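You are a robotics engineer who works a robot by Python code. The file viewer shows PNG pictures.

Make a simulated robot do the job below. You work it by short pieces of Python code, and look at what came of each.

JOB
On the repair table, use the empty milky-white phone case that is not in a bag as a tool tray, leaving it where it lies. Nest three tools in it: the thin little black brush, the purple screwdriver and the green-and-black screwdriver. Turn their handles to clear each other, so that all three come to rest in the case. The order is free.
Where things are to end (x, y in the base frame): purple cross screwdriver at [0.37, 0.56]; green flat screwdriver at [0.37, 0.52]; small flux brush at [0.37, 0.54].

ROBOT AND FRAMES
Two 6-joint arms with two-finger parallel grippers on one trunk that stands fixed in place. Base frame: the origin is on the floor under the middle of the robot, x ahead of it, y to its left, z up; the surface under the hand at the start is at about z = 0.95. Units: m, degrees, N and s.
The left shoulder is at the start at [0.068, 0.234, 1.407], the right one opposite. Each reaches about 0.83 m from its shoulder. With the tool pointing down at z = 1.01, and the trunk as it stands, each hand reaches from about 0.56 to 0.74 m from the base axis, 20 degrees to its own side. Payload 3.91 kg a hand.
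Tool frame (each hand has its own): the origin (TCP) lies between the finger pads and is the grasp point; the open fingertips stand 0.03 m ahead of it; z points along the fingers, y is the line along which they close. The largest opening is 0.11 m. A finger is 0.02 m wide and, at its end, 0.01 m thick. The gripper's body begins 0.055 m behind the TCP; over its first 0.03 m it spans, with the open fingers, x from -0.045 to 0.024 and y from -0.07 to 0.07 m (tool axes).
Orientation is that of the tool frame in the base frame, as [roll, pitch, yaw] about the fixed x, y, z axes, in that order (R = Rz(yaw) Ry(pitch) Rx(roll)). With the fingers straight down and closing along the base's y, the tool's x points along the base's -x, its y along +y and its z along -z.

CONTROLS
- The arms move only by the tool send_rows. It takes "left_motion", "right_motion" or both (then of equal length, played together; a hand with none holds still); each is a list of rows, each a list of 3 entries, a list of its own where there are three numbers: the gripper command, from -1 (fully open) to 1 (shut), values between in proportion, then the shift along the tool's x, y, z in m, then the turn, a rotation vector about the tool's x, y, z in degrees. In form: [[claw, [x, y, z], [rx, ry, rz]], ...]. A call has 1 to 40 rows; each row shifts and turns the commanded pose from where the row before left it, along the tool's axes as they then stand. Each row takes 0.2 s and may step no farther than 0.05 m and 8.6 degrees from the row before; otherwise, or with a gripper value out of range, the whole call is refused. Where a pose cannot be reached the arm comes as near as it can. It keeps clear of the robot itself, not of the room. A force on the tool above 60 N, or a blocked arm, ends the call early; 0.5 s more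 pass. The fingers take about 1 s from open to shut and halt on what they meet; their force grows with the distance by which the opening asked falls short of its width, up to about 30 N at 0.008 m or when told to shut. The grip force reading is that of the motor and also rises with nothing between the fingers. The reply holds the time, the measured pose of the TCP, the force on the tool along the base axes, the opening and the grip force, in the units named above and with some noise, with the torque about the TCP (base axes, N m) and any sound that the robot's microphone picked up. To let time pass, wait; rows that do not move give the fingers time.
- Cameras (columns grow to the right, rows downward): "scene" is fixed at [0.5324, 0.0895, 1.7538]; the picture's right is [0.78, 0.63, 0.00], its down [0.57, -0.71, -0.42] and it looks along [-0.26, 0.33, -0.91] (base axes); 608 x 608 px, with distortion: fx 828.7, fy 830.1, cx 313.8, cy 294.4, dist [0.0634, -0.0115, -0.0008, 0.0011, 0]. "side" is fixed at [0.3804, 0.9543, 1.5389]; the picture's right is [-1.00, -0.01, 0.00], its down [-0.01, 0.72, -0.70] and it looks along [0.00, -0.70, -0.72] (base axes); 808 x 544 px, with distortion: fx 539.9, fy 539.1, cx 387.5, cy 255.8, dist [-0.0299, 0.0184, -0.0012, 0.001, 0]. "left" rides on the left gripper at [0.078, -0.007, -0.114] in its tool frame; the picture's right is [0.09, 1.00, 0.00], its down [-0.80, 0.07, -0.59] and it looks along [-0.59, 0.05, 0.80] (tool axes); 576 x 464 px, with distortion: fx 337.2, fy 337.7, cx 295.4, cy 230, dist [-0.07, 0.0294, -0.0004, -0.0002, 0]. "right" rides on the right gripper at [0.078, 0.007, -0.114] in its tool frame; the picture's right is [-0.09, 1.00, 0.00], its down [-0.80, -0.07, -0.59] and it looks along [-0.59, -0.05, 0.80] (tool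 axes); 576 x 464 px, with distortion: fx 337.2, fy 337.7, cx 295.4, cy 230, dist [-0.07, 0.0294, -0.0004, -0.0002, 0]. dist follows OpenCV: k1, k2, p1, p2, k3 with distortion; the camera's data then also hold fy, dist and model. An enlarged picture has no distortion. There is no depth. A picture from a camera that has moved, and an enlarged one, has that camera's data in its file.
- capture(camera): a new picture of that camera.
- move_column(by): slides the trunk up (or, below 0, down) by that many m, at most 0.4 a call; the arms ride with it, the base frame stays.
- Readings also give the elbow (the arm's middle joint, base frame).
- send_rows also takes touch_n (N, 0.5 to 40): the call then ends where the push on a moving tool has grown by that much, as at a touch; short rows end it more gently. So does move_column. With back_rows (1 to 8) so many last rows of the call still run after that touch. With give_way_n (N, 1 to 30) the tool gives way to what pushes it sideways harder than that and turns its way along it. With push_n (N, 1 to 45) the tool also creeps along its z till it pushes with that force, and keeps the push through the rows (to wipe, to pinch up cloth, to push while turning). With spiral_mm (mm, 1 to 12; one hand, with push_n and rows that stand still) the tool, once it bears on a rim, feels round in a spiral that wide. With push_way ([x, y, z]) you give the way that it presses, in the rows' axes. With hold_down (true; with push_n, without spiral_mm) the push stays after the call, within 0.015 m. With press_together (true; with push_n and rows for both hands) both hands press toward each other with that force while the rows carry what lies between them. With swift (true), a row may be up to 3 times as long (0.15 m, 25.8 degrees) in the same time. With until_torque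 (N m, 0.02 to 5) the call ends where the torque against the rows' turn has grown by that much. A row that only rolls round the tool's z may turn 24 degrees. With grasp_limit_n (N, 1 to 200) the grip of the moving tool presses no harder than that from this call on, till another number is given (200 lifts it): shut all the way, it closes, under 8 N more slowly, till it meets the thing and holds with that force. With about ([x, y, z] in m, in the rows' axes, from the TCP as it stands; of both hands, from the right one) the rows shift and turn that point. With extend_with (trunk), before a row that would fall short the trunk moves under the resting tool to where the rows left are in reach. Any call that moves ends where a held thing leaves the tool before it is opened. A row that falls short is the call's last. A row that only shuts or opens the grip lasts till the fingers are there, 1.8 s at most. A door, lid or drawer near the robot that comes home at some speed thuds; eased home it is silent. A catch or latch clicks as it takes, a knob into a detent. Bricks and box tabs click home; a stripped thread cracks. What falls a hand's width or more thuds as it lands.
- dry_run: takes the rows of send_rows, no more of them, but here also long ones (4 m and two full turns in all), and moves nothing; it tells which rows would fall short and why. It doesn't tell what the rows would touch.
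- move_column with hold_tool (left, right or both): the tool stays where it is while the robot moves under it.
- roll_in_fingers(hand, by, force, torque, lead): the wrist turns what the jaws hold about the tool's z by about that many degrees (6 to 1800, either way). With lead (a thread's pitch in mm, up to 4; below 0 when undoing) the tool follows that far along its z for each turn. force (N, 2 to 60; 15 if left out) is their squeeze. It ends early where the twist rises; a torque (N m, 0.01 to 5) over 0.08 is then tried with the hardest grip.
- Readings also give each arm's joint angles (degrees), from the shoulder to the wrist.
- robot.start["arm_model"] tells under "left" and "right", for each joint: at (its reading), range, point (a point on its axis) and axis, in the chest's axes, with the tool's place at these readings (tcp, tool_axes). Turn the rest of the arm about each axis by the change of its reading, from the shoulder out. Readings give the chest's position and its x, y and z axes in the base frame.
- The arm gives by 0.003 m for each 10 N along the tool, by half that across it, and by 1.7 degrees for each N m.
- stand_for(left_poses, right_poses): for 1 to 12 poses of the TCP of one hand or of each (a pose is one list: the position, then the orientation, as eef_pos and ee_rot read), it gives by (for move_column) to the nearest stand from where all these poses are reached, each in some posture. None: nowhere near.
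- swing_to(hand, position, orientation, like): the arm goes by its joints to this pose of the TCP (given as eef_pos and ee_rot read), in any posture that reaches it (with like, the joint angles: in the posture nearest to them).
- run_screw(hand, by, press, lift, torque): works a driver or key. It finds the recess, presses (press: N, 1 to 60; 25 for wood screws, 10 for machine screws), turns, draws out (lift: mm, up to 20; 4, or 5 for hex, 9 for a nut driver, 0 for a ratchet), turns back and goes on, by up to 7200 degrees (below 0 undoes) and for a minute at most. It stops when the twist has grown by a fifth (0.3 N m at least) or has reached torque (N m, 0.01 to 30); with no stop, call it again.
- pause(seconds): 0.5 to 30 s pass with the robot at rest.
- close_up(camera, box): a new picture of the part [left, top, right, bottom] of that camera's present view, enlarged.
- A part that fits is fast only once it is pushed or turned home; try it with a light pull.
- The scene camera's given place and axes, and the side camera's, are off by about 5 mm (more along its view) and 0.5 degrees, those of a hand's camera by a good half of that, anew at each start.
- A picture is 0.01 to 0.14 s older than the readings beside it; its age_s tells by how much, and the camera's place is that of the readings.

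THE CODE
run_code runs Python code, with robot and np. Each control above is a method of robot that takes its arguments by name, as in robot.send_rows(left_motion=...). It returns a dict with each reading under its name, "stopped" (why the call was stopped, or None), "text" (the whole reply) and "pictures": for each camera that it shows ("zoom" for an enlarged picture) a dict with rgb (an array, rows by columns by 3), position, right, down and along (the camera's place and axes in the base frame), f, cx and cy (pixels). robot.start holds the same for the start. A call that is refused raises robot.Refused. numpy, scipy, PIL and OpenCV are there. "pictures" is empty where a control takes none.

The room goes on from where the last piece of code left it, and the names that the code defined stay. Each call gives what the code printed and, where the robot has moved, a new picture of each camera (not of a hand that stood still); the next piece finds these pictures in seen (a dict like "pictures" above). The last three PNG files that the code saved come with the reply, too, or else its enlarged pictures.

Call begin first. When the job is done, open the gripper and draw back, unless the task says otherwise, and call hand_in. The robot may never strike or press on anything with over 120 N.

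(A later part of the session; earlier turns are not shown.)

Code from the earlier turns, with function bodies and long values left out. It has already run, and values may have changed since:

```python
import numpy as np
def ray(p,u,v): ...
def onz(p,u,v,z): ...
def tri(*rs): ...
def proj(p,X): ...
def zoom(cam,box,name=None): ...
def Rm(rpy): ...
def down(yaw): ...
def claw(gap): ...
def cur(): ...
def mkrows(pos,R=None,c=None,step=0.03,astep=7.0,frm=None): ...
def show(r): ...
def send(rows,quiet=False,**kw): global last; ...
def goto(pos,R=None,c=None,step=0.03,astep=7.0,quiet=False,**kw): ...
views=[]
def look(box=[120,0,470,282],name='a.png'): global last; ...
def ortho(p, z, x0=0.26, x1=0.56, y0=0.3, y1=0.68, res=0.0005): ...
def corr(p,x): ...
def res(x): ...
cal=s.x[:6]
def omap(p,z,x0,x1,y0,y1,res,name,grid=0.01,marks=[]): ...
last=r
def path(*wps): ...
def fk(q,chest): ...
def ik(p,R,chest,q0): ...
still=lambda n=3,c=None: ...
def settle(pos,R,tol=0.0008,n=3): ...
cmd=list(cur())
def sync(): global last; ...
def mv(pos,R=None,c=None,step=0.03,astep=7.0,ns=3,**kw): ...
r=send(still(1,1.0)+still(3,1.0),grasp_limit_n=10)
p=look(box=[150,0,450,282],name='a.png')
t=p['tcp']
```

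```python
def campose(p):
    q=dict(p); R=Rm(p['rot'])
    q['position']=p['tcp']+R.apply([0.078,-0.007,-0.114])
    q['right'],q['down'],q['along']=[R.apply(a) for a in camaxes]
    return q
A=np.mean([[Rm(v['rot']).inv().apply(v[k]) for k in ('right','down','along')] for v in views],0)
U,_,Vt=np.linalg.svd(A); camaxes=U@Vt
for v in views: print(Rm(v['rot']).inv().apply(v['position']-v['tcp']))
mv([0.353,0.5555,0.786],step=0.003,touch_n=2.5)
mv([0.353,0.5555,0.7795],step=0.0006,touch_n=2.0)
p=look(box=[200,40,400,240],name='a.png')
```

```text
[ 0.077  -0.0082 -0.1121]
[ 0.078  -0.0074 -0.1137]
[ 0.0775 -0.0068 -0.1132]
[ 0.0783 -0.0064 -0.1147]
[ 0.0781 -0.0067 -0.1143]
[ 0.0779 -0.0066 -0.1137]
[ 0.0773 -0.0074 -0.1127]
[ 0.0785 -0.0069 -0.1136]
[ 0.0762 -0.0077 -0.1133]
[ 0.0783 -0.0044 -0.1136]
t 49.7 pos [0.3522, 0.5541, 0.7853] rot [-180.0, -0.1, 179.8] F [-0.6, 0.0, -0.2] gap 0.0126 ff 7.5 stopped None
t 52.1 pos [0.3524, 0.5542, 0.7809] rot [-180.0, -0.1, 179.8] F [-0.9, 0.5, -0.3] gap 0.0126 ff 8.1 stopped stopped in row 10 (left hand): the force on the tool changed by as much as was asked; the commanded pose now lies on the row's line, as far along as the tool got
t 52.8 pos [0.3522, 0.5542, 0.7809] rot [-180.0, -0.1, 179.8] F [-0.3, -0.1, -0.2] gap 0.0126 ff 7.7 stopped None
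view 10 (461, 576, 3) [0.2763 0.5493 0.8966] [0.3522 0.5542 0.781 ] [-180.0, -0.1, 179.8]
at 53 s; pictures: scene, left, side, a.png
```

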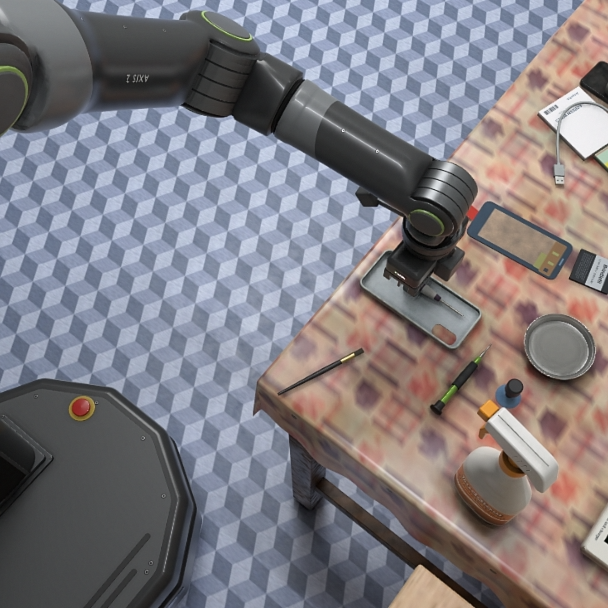

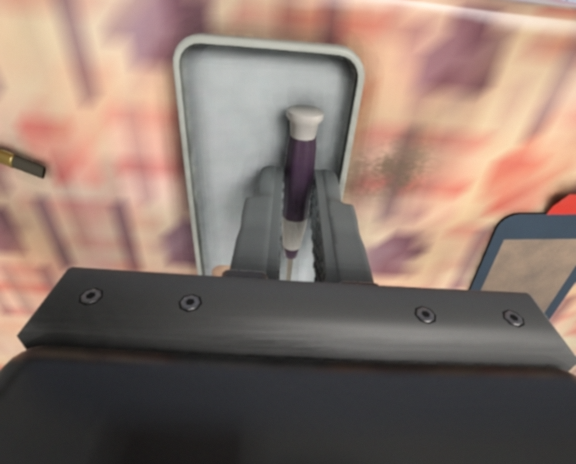

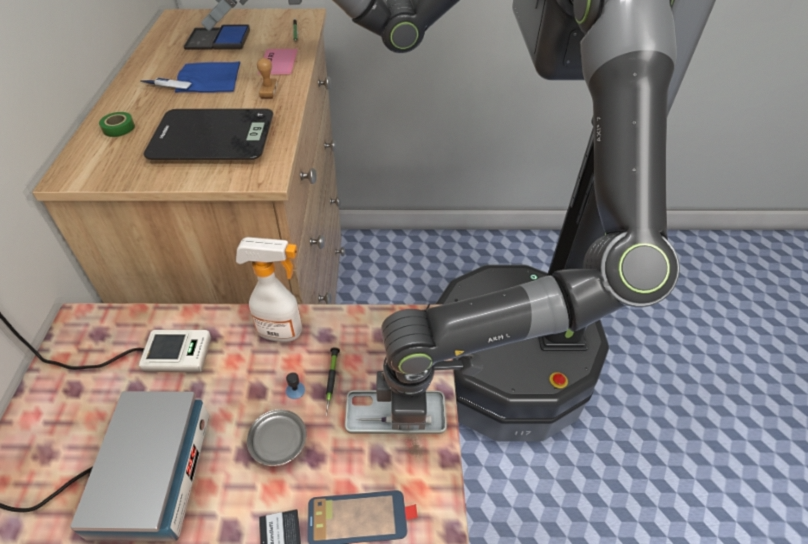

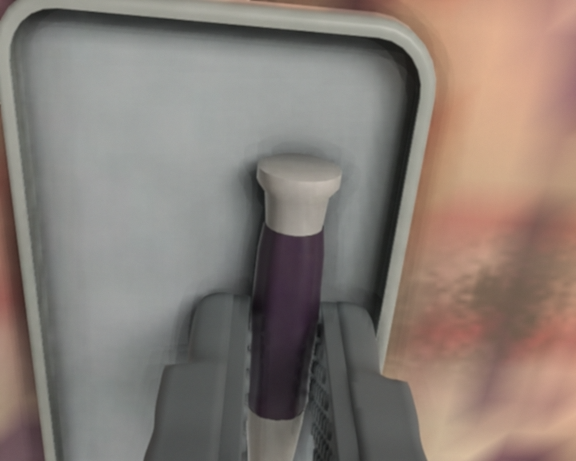

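```python
r=send(still(5,claw(0.0162)))
zoom('left',[200,40,400,240],'a.png')
mv(cmd[0]+[0,0,0.016],step=0.002)
zoom('left',[200,40,400,240],'b.png')
mv(cmd[0]+[0,0,0.03],step=0.01)
p=look(box=[150,0,450,282],name='c.png')
```

```text
t 54.4 pos [0.3523, 0.5544, 0.7809] rot [-179.9, -0.1, 179.8] F [-0.7, -0.3, 1.1] gap 0.0159 ff 0.0 stopped None
t 56.9 pos [0.3533, 0.5542, 0.7973] rot [-179.9, -0.2, 179.8] F [0.2, -0.1, -0.7] gap 0.0159 ff 0.1 stopped None
t 58.4 pos [0.3529, 0.5548, 0.8278] rot [-179.9, -0.2, 179.8] F [-0.8, -0.4, -0.2] gap 0.0159 ff 0.1 stopped None
view 11 (461, 576, 3) [0.2757 0.5489 0.9406] [0.353  0.5547 0.8278] [-179.9, -0.1, 179.8]
at 59 s; pictures: scene, left, side, a.png, b.png, c.png
```

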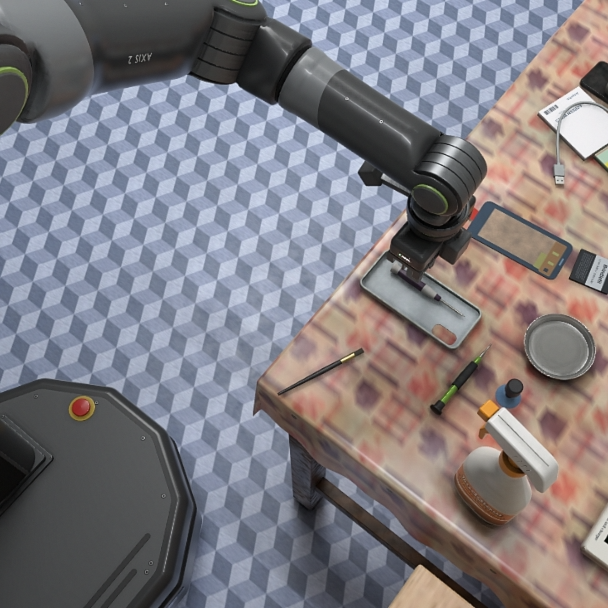

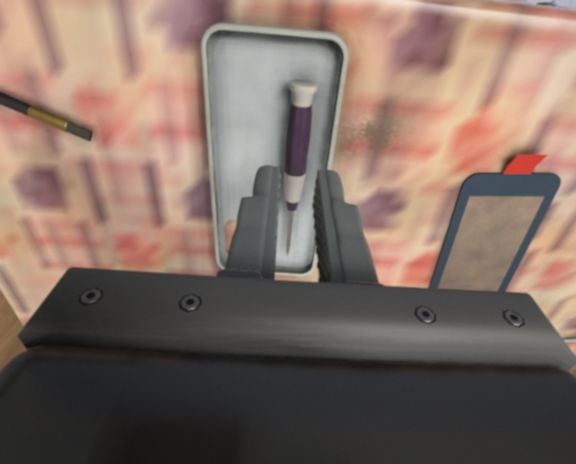

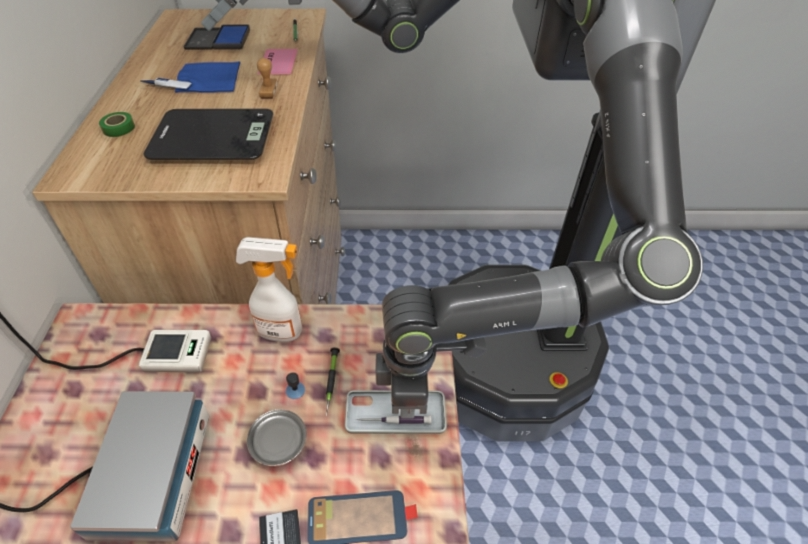

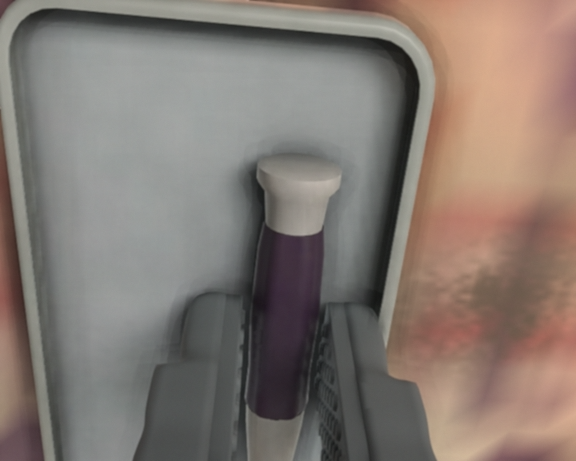

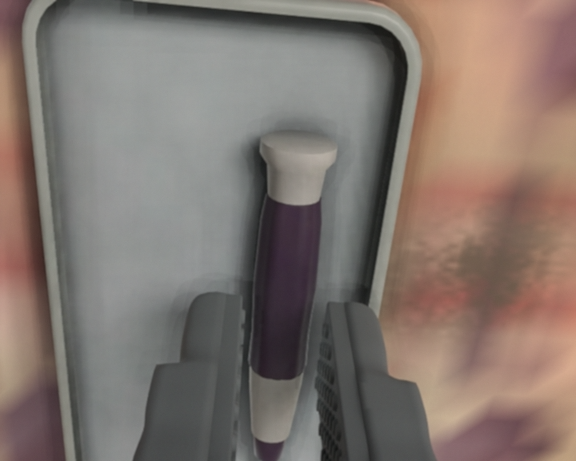

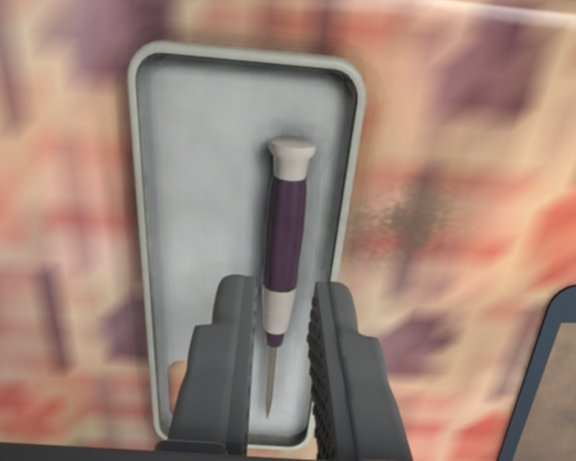

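```python
mv([0.347,0.532,0.80],down(180),c=claw(0.004),step=0.01)
mv([0.347,0.532,0.7835],step=0.003,touch_n=3)
zoom('left',[200,40,400,240],'a.png')
mv([0.347,0.5415,0.7835],step=0.0006,touch_n=3)
zoom('left',[200,40,400,240],'b.png')
mv([0.347,0.538,0.7845],step=0.002,ns=0)
mv([0.347,0.538,0.83],step=0.008)
mv([0.335,0.54,0.85],c=claw(0.07))
p=look(box=[150,0,450,282],name='a0.png')
omap(campose(p),0.757,0.28,0.46,0.49,0.60,0.0002,'c.png')
```

```text
t 60.4 pos [0.3481, 0.5307, 0.7999] rot [-179.9, 0.0, -179.9] F [-1.0, 0.1, 0.0] gap 0.0032 ff 0.1 stopped None
t 62.4 pos [0.3484, 0.5313, 0.7857] rot [-179.9, 0.0, -179.9] F [0.2, -0.2, 0.1] gap 0.0032 ff 0.3 stopped None
t 66.4 pos [0.3471, 0.5424, 0.7845] rot [-179.9, 0.0, -179.9] F [0.5, -0.2, -0.2] gap 0.0032 ff 0.0 stopped None
t 67.3 pos [0.3479, 0.5392, 0.7849] rot [-179.9, 0.0, -179.9] F [-0.1, -0.5, -0.1] gap 0.0032 ff 0.0 stopped None
t 69.1 pos [0.3478, 0.5389, 0.83] rot [-179.9, 0.0, -179.9] F [-1.0, 0.0, 0.0] gap 0.0032 ff 0.2 stopped None
t 70.4 pos [0.3351, 0.5394, 0.851] rot [-179.8, -0.1, 180.0] F [0.0, 0.2, 0.2] gap 0.0699 ff 0.1 stopped None
view 12 (461, 576, 3) [0.2574 0.5339 0.9644] [0.3351 0.5394 0.851 ] [-179.8, -0.1, 180.0]
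at 71 s; pictures: scene, left, side, b.png, a0.png, c.png
```

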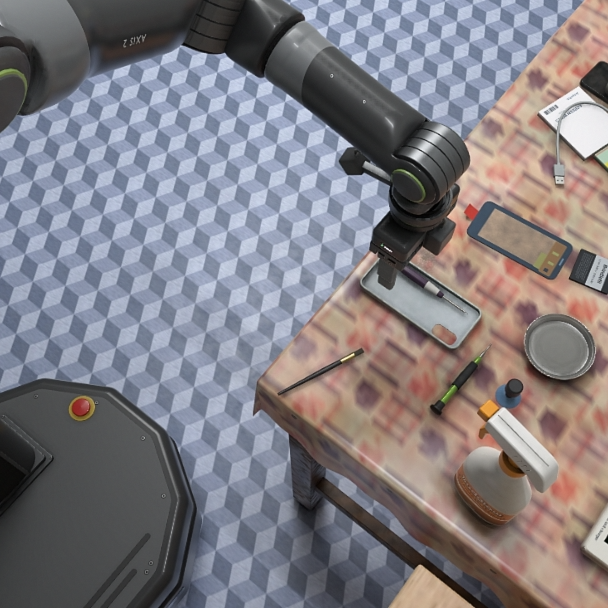

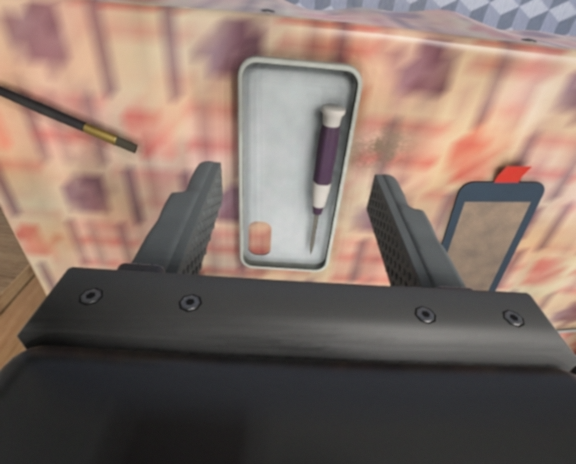

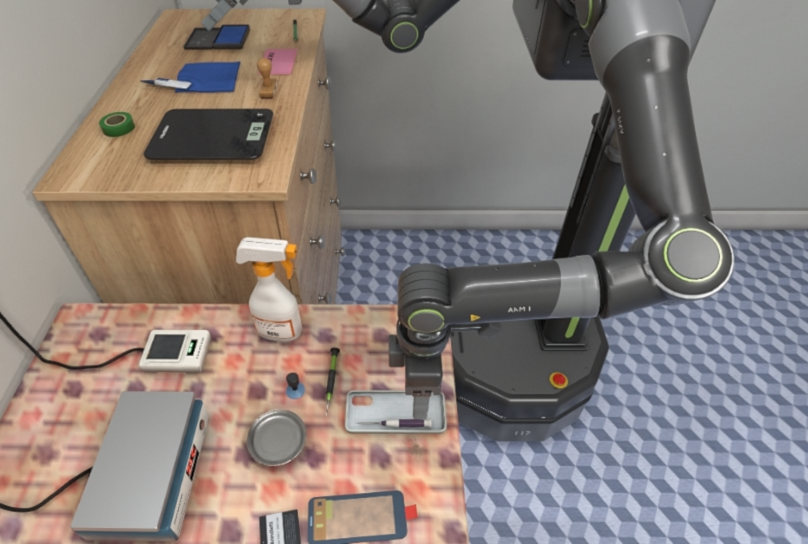

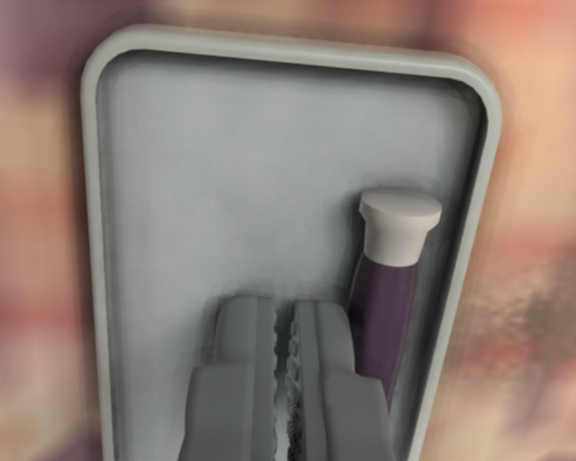

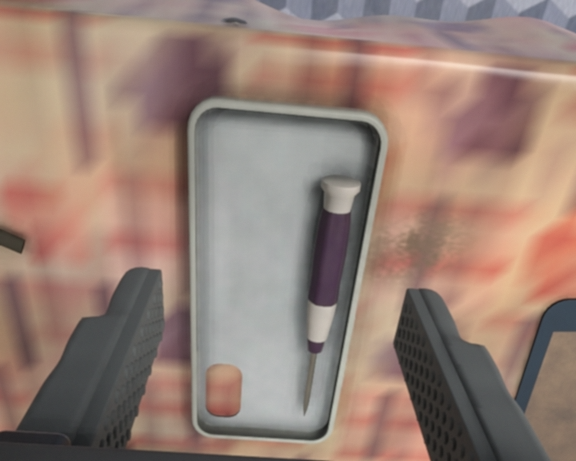

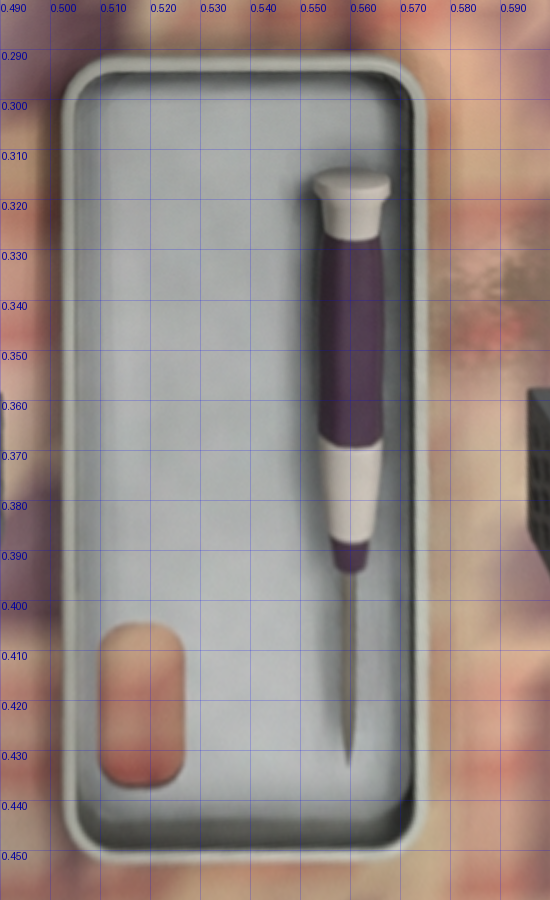

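```python
mv([0.42,0.52,0.85],down(88.4),c=claw(0.026))
mv([0.479,0.482,0.83],down(88.4),step=0.015)
p=look(box=[150,0,450,282],name='a.png')
t=p['tcp']
omap(campose(p),0.755,0.43,0.55,0.40,0.56,0.0002,'b.png',marks=[t])
P=robot.capture(camera='scene')['pictures']['scene']
zoom('scene',[380,240,600,460],'c.png')
```

```text
t 74.4 pos [0.4212, 0.5227, 0.8509] rot [179.8, 0.0, 88.4] F [1.3, -0.1, 0.2] gap 0.0275 ff 0.0 stopped None
t 76.9 pos [0.4801, 0.4819, 0.8309] rot [180.0, 0.3, 88.4] F [-0.3, 0.1, 0.1] gap 0.0276 ff 0.1 stopped None
view 13 (461, 576, 3) [0.4764 0.5621 0.9435] [0.4799 0.4816 0.8308] [-179.9, 0.4, 88.3]
at 77 s; pictures: scene, left, side, a.png, b.png, c.png
```

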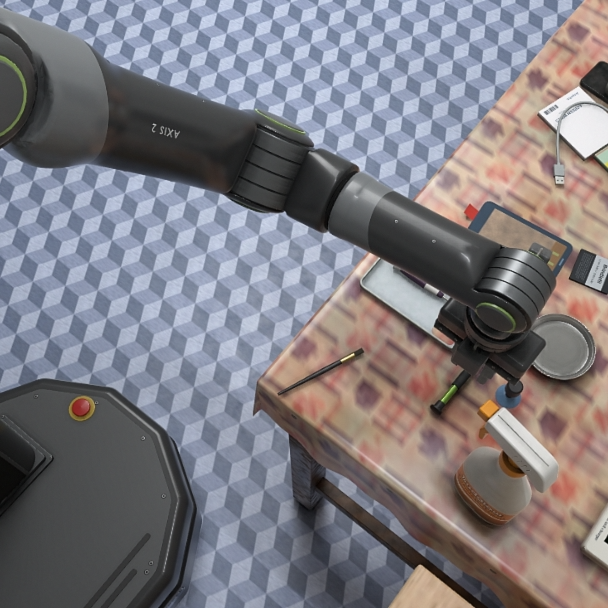

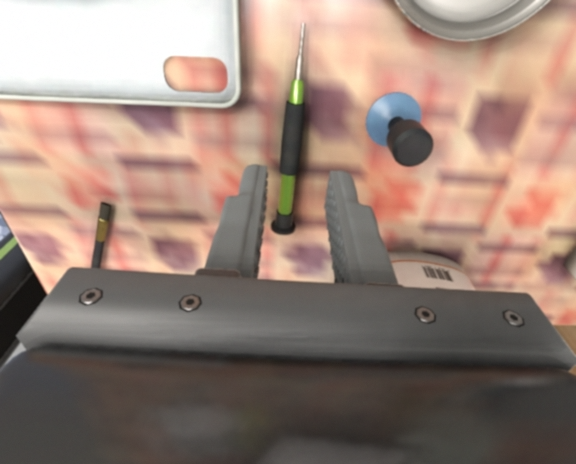

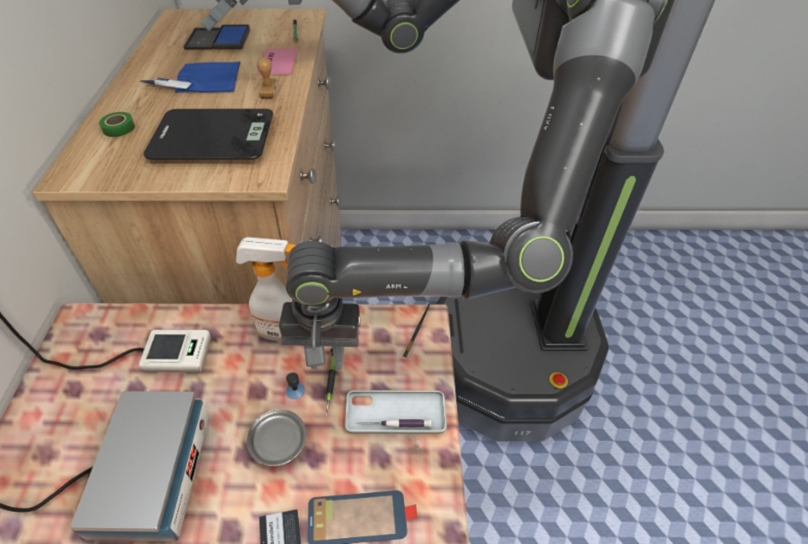

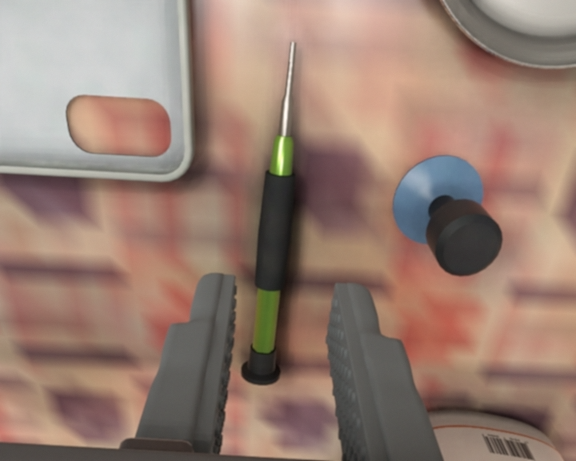

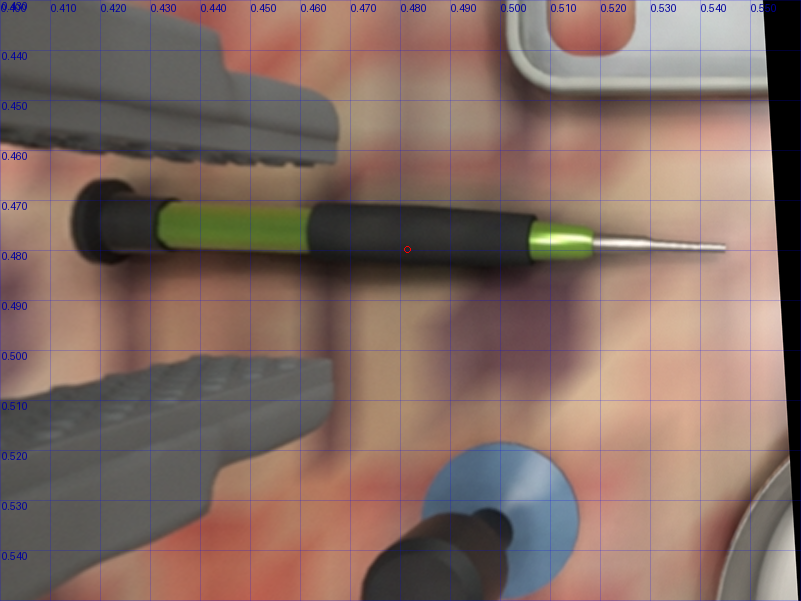

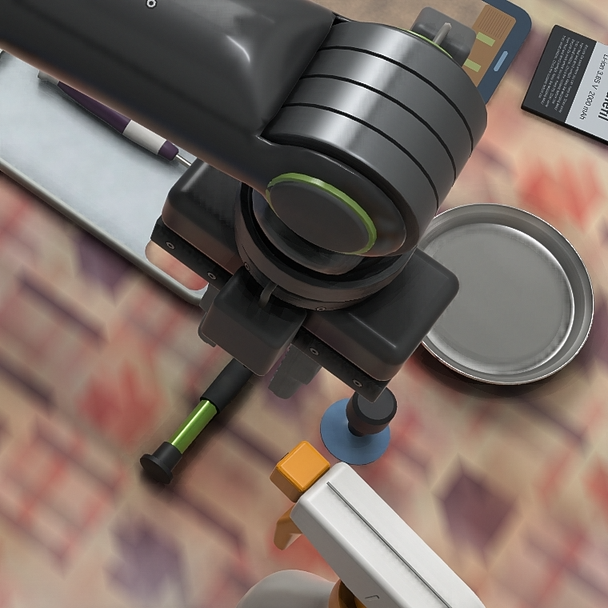

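```python
mv([0.4775,0.477,0.797],down(87.7),step=0.008,touch_n=5)
mv([0.4775,0.477,0.7808],down(87.7),step=0.003,touch_n=4)
p=look(box=[180,0,420,260],name='a.png')
```

```text
t 79.5 pos [0.4782, 0.477, 0.7974] rot [179.9, 0.2, 87.9] F [0.6, 0.2, -0.6] gap 0.0276 ff 0.2 stopped None
t 82.0 pos [0.4789, 0.4766, 0.7813] rot [-179.9, 0.5, 87.8] F [0.2, -0.2, -0.2] gap 0.0276 ff 0.0 stopped None
view 14 (461, 576, 3) [0.4738 0.556  0.8942] [0.4776 0.4772 0.7819] [179.7, 0.2, 87.8]
at 83 s; pictures: scene, left, side, a.png
```

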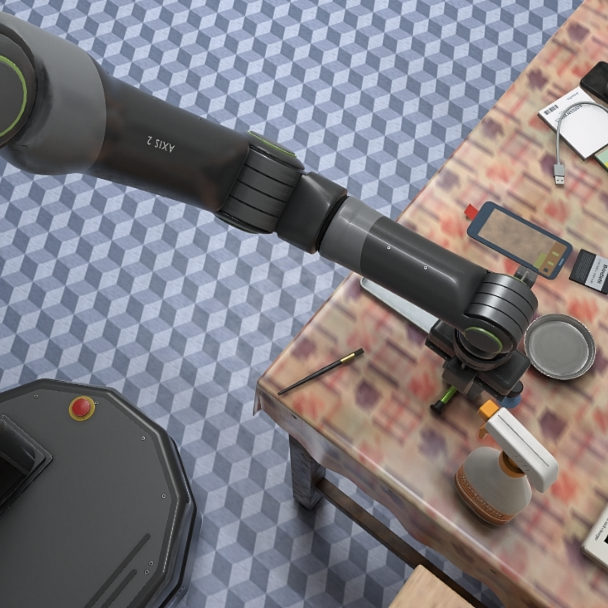

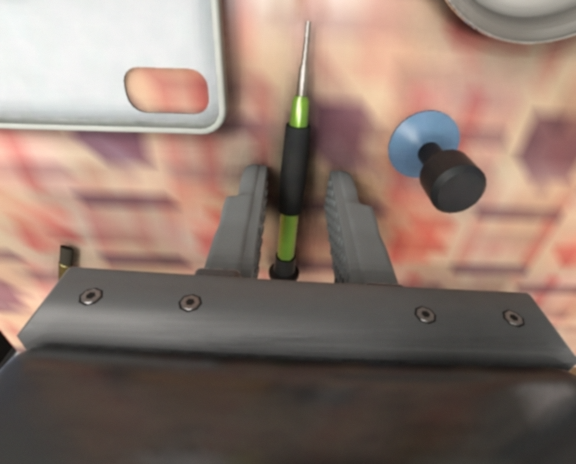

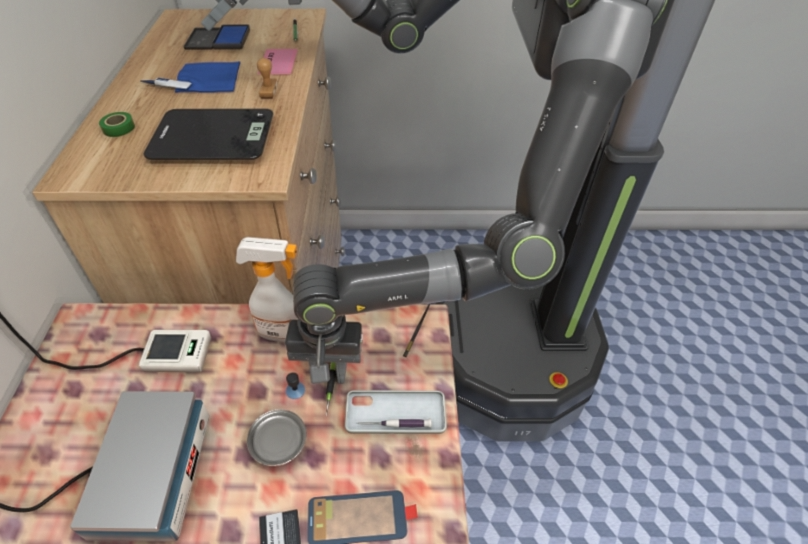

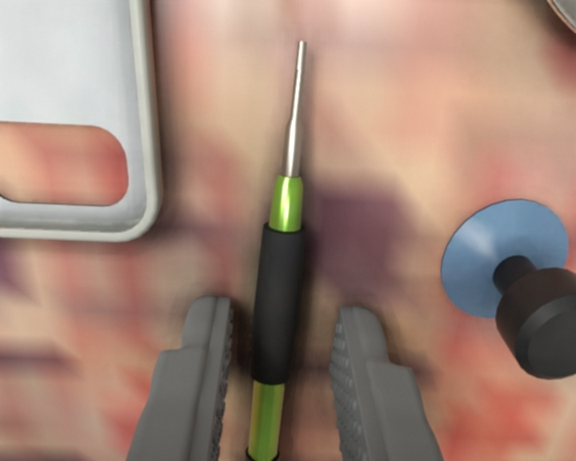

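```python
mv([0.4768,0.477,0.7798],step=0.001,touch_n=3)
r=send(still(4,1.0),grasp_limit_n=10)
zg_g=r['left_eef_pos'][2]
mv([0.4768,0.480,0.83],step=0.008)
p=look(box=[180,0,420,260],name='a.png')
```

```text
t 83.7 pos [0.478, 0.4786, 0.7805] rot [179.7, 0.2, 87.8] F [-0.5, 0.4, -0.6] gap 0.0255 ff 0.0 stopped None
t 85.9 pos [0.478, 0.4786, 0.7802] rot [179.6, 0.3, 87.7] F [-0.2, -0.3, -0.1] gap 0.0114 ff 10.1 stopped None
t 88.0 pos [0.4782, 0.481, 0.8309] rot [179.6, 0.2, 87.7] F [0.1, -0.3, -0.4] gap 0.0114 ff 9.2 stopped None
view 15 (461, 576, 3) [0.4732 0.5598 0.9437] [0.4782 0.4809 0.8308] [179.6, 0.2, 87.7]
at 89 s; pictures: scene, left, side, a.png
```

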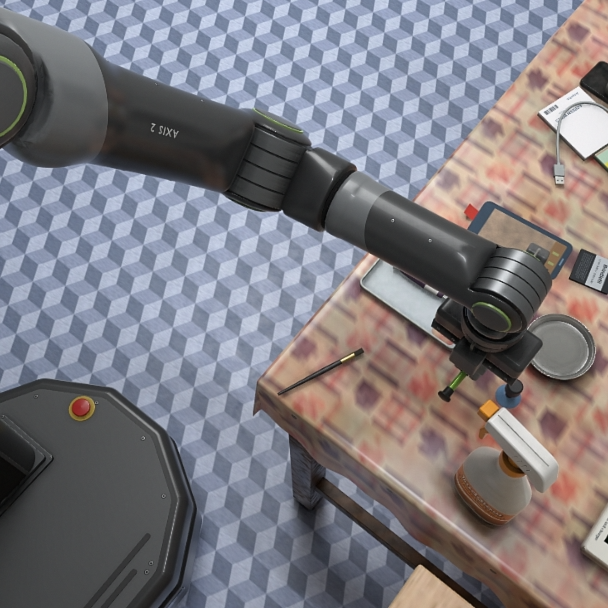

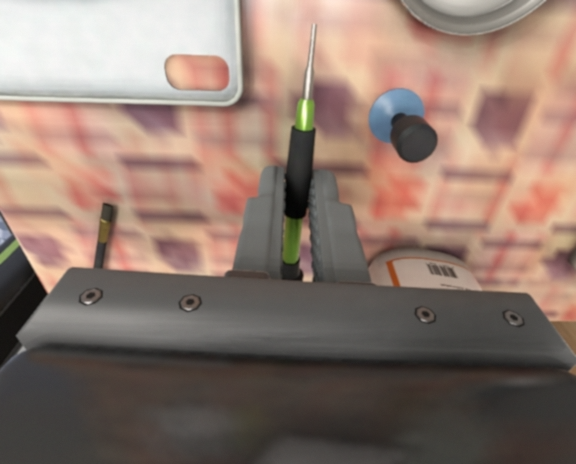

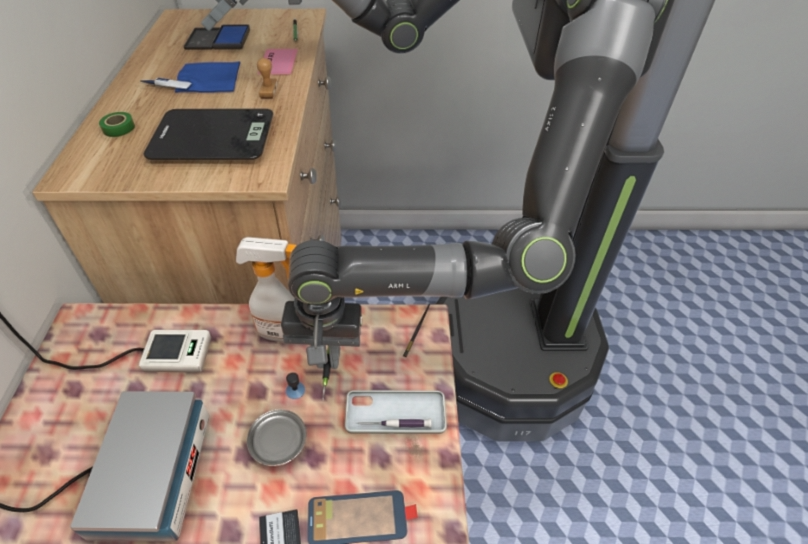

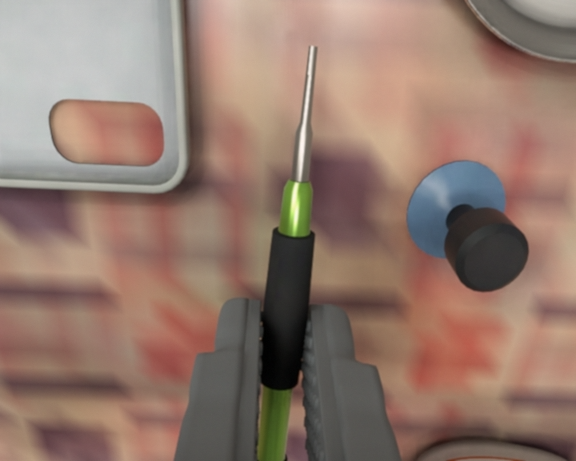

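```python
mv([0.40,0.52,0.84],down(90),step=0.02)
mv([0.364,0.525,0.83],down(180),step=0.02)
r=robot.move_column(by=0.10,hold_tool='left'); last=r; show(r); print(r['chest position'],r['left_joint angles'])
sync(); show(last)
print(robot.dry_run(left_motion=path(([0.364,0.525,0.82],down(270)),([0.364,0.525,0.81],down(360)),([0.364,0.525,0.78],down(360))))['text'])
```

```text
t 90.2 pos [0.4009, 0.519, 0.839] rot [179.8, 0.2, 89.9] F [0.2, -1.1, -0.4] gap 0.0114 ff 9.9 stopped None
t 93.5 pos [0.3648, 0.5254, 0.83] rot [-179.8, -0.1, -180.0] F [0.7, 0.1, 0.2] gap 0.0114 ff 10.0 stopped None
t 95.7 pos [0.3648, 0.5253, 0.8299] rot [-180.0, 0.1, -180.0] F [0.1, -0.2, 0.3] gap 0.0114 ff 9.6 stopped None
[0.005, 0.0021, 1.3814] [-1.5, 39.2, 0.0, 73.1, 40.9, -75.2, -11.3]
t 96.3 pos [0.3645, 0.5254, 0.8301] rot [-180.0, 0.1, -180.0] F [-0.3, 0.0, 0.5] gap 0.0114 ff 9.8 stopped None
every row is in reach
at 96 s; pictures: scene, right, left, side
```

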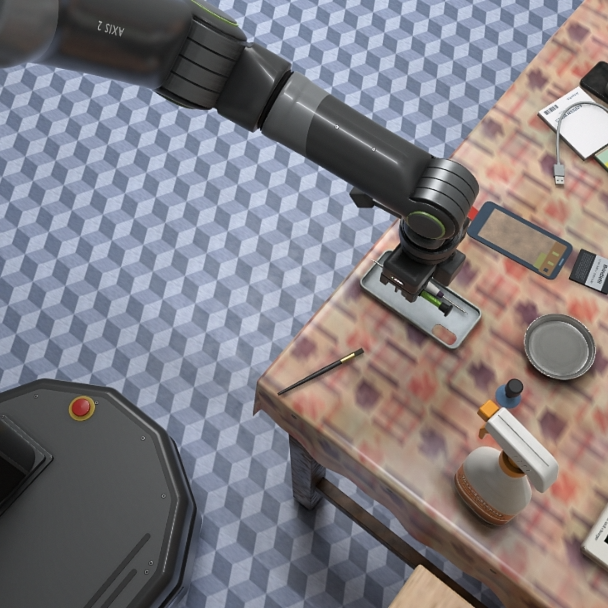

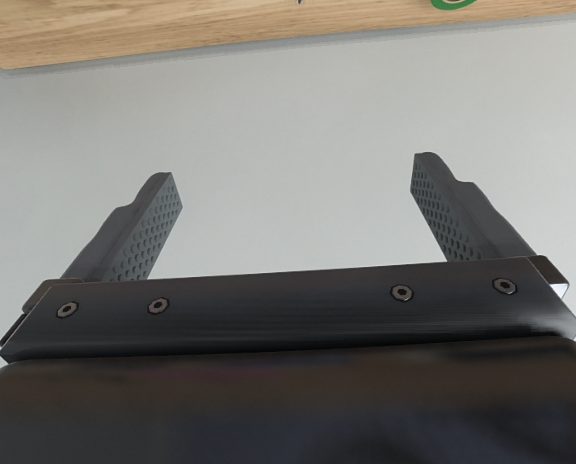

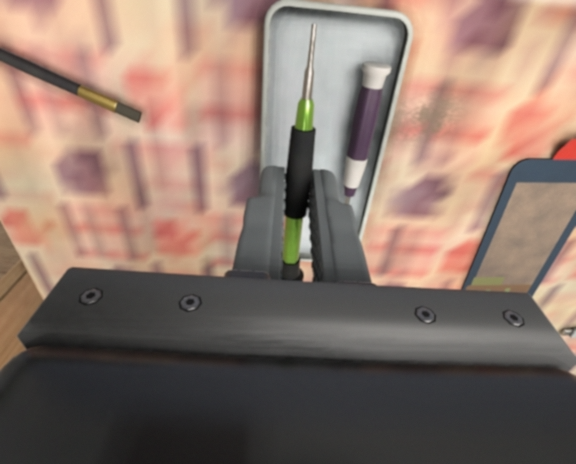

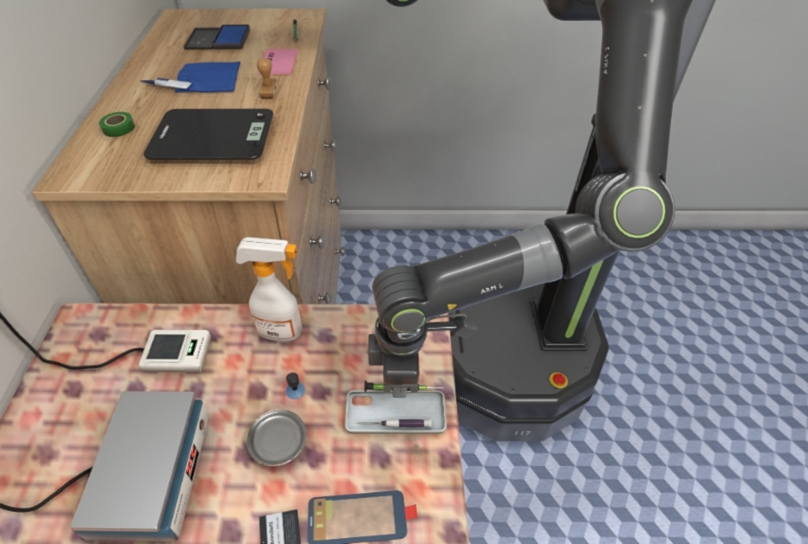

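```python
mv([0.364,0.525,0.825],down(270),ns=0)
mv([0.364,0.525,0.82],down(360))
mv([0.364,0.5255,0.796],down(360),step=0.008)
p=look(box=[150,0,450,282],name='a.png')
t=p['tcp']; print(last['left_joint angles'])
omap(campose(p),0.758,0.28,0.46,0.49,0.60,0.0002,'b.png',marks=[t,t+[0,0.0157,0],t-[0,0.0157,0]])
zoom('side',[330,350,460,450],'c.png')
```

```text
t 99.3 pos [0.3652, 0.5258, 0.825] rot [-180.0, -0.4, -89.8] F [0.3, -1.1, -0.2] gap 0.0114 ff 10.1 stopped None
t 102.5 pos [0.3645, 0.5246, 0.8195] rot [179.7, 0.0, -0.1] F [-0.3, -0.1, 0.0] gap 0.0114 ff 9.4 stopped None
t 104.0 pos [0.3649, 0.5259, 0.796] rot [179.7, 0.0, -0.1] F [0.3, 0.0, -0.1] gap 0.0114 ff 9.8 stopped None
view 16 (461, 576, 3) [0.4438 0.5327 0.9089] [0.365  0.5258 0.7961] [179.7, 0.0, -0.1]
[1.0, 36.1, 0.0, 64.5, 38.9, -70.5, 164.4]
at 105 s; pictures: scene, left, side, a.png, b.png, c.png
```

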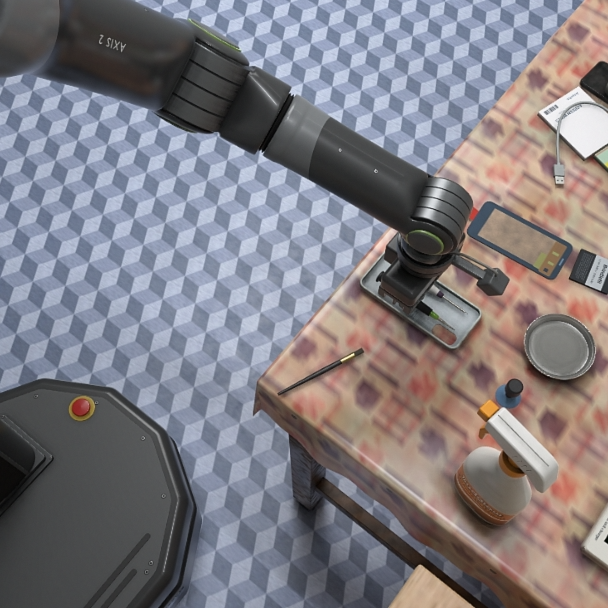

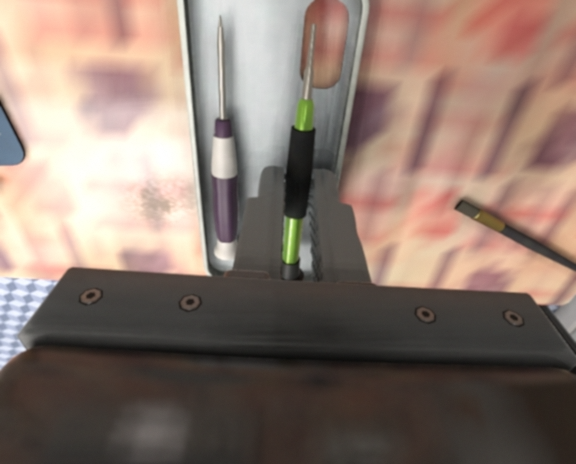

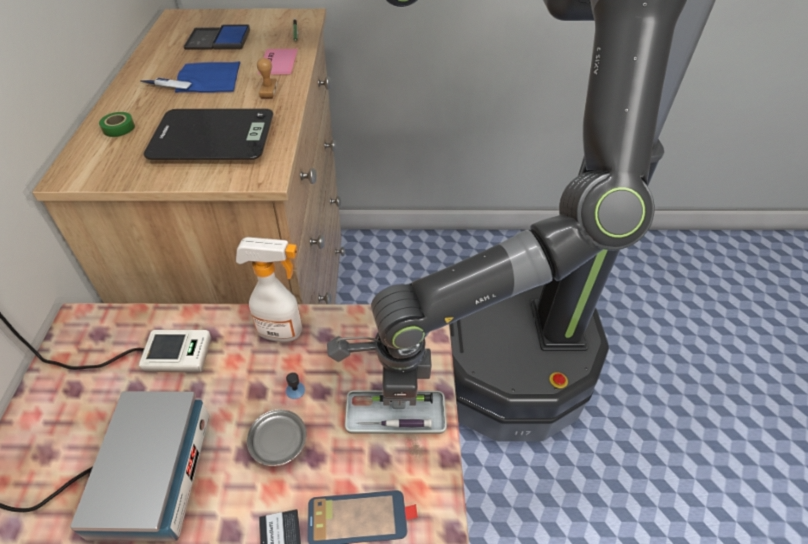

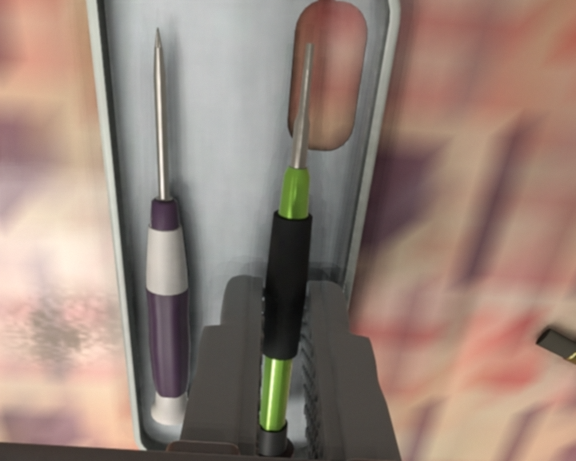

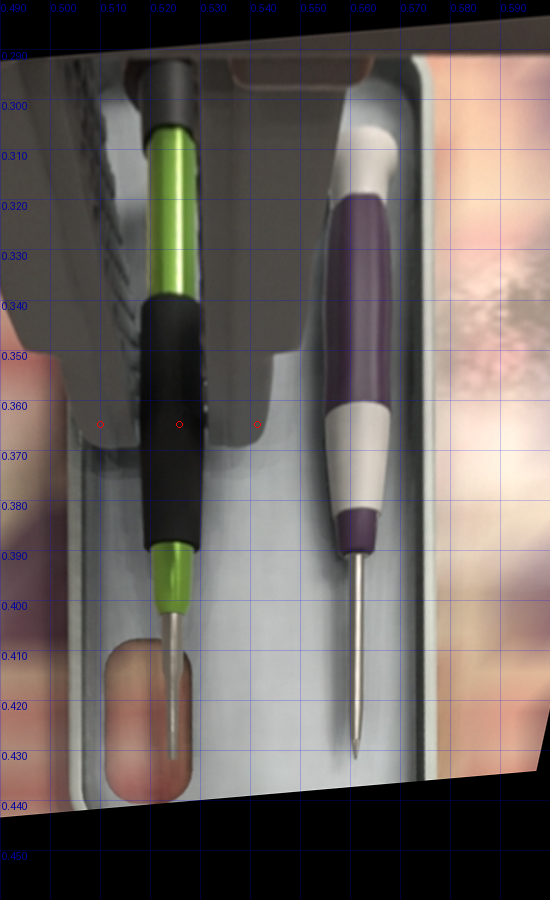

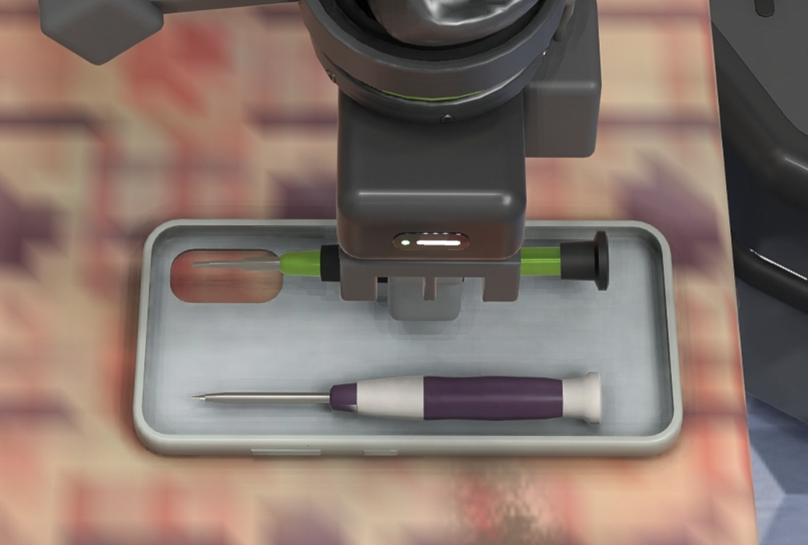

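```python
mv([0.3645,0.5252,0.786],step=0.003,touch_n=2.5)
mv([0.3645,0.5252,0.7795],step=0.0006,touch_n=2.0)
p=look(box=[180,0,420,260],name='a.png')
```

```text
t 106.1 pos [0.3666, 0.5251, 0.7866] rot [179.7, 0.0, -0.1] F [0.5, 0.2, -0.7] gap 0.0114 ff 9.7 stopped None
t 108.6 pos [0.3647, 0.5247, 0.781] rot [179.7, 0.0, -0.1] F [-0.5, -0.7, 0.1] gap 0.0114 ff 9.5 stopped stopped in row 10 (left hand): the force on the tool changed by as much as was asked; the commanded pose now lies on the row's line, as far along as the tool got
t 109.3 pos [0.3644, 0.5247, 0.7809] rot [179.8, 0.0, -0.1] F [-1.5, 0.8, 1.1] gap 0.0114 ff 10.0 stopped None
view 17 (461, 576, 3) [0.4426 0.5326 0.8934] [0.3646 0.5247 0.781 ] [179.7, 0.0, -0.1]
at 110 s; pictures: scene, left, side, a.png
```

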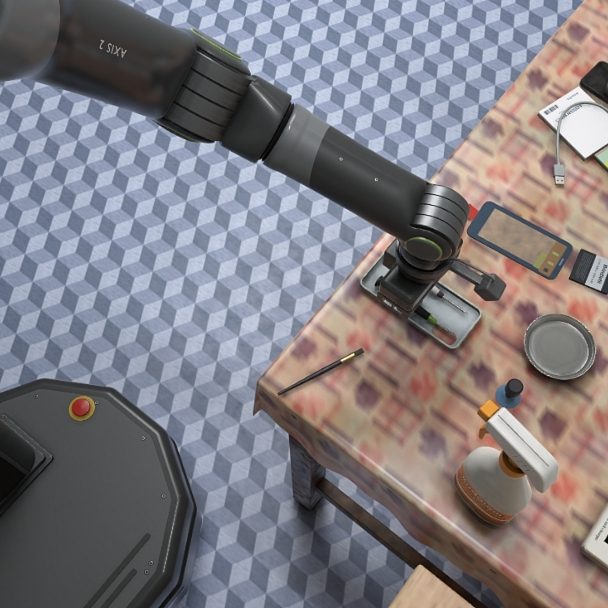

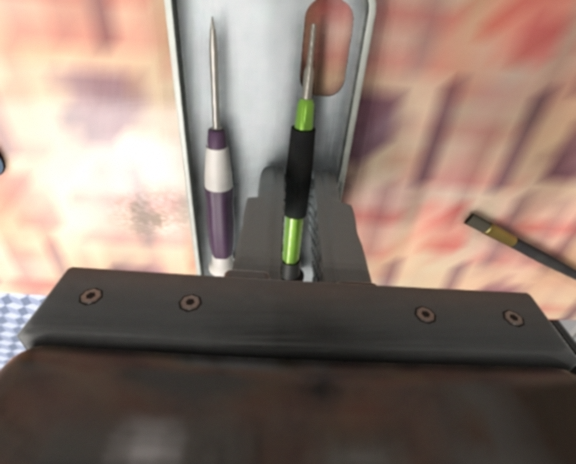

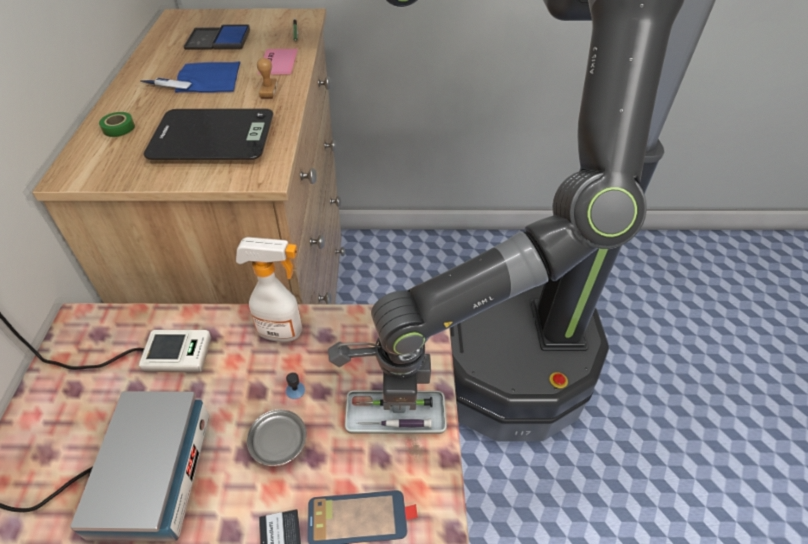

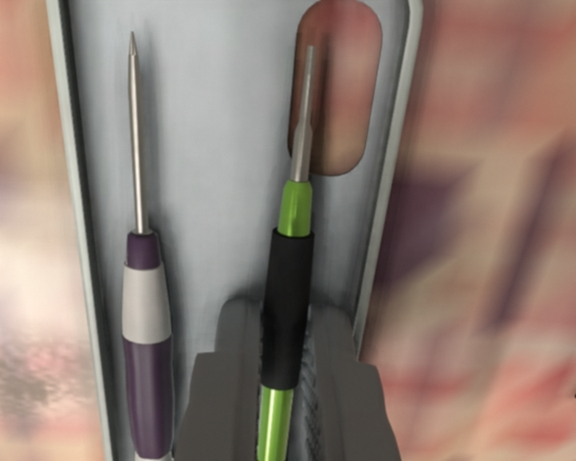

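```python
r=send(still(5,claw(0.0150)))
zoom('left',[180,0,420,260],'a.png')
mv(cmd[0]+[0,0,0.018],step=0.002)
mv(cmd[0]+[0,0,0.02],step=0.01)
p=look(box=[150,0,450,282],name='b.png')
omap(campose(p),0.756,0.28,0.46,0.49,0.60,0.0002,'c.png')
```

```text
t 111.0 pos [0.3646, 0.525, 0.7809] rot [179.7, 0.1, -0.1] F [-1.5, 0.4, 0.8] gap 0.0155 ff 0.0 stopped None
t 113.7 pos [0.3655, 0.5258, 0.7996] rot [179.7, 0.1, -0.1] F [0.0, -0.9, 0.2] gap 0.0155 ff 0.0 stopped None
t 115.0 pos [0.3643, 0.5252, 0.8196] rot [179.7, 0.1, -0.1] F [-0.3, 0.2, 0.2] gap 0.0155 ff 0.0 stopped None
view 18 (461, 576, 3) [0.4437 0.5323 0.9317] [0.3644 0.5251 0.8196] [179.7, 0.1, -0.1]
at 116 s; pictures: scene, left, side, a.png, b.png, c.png
```

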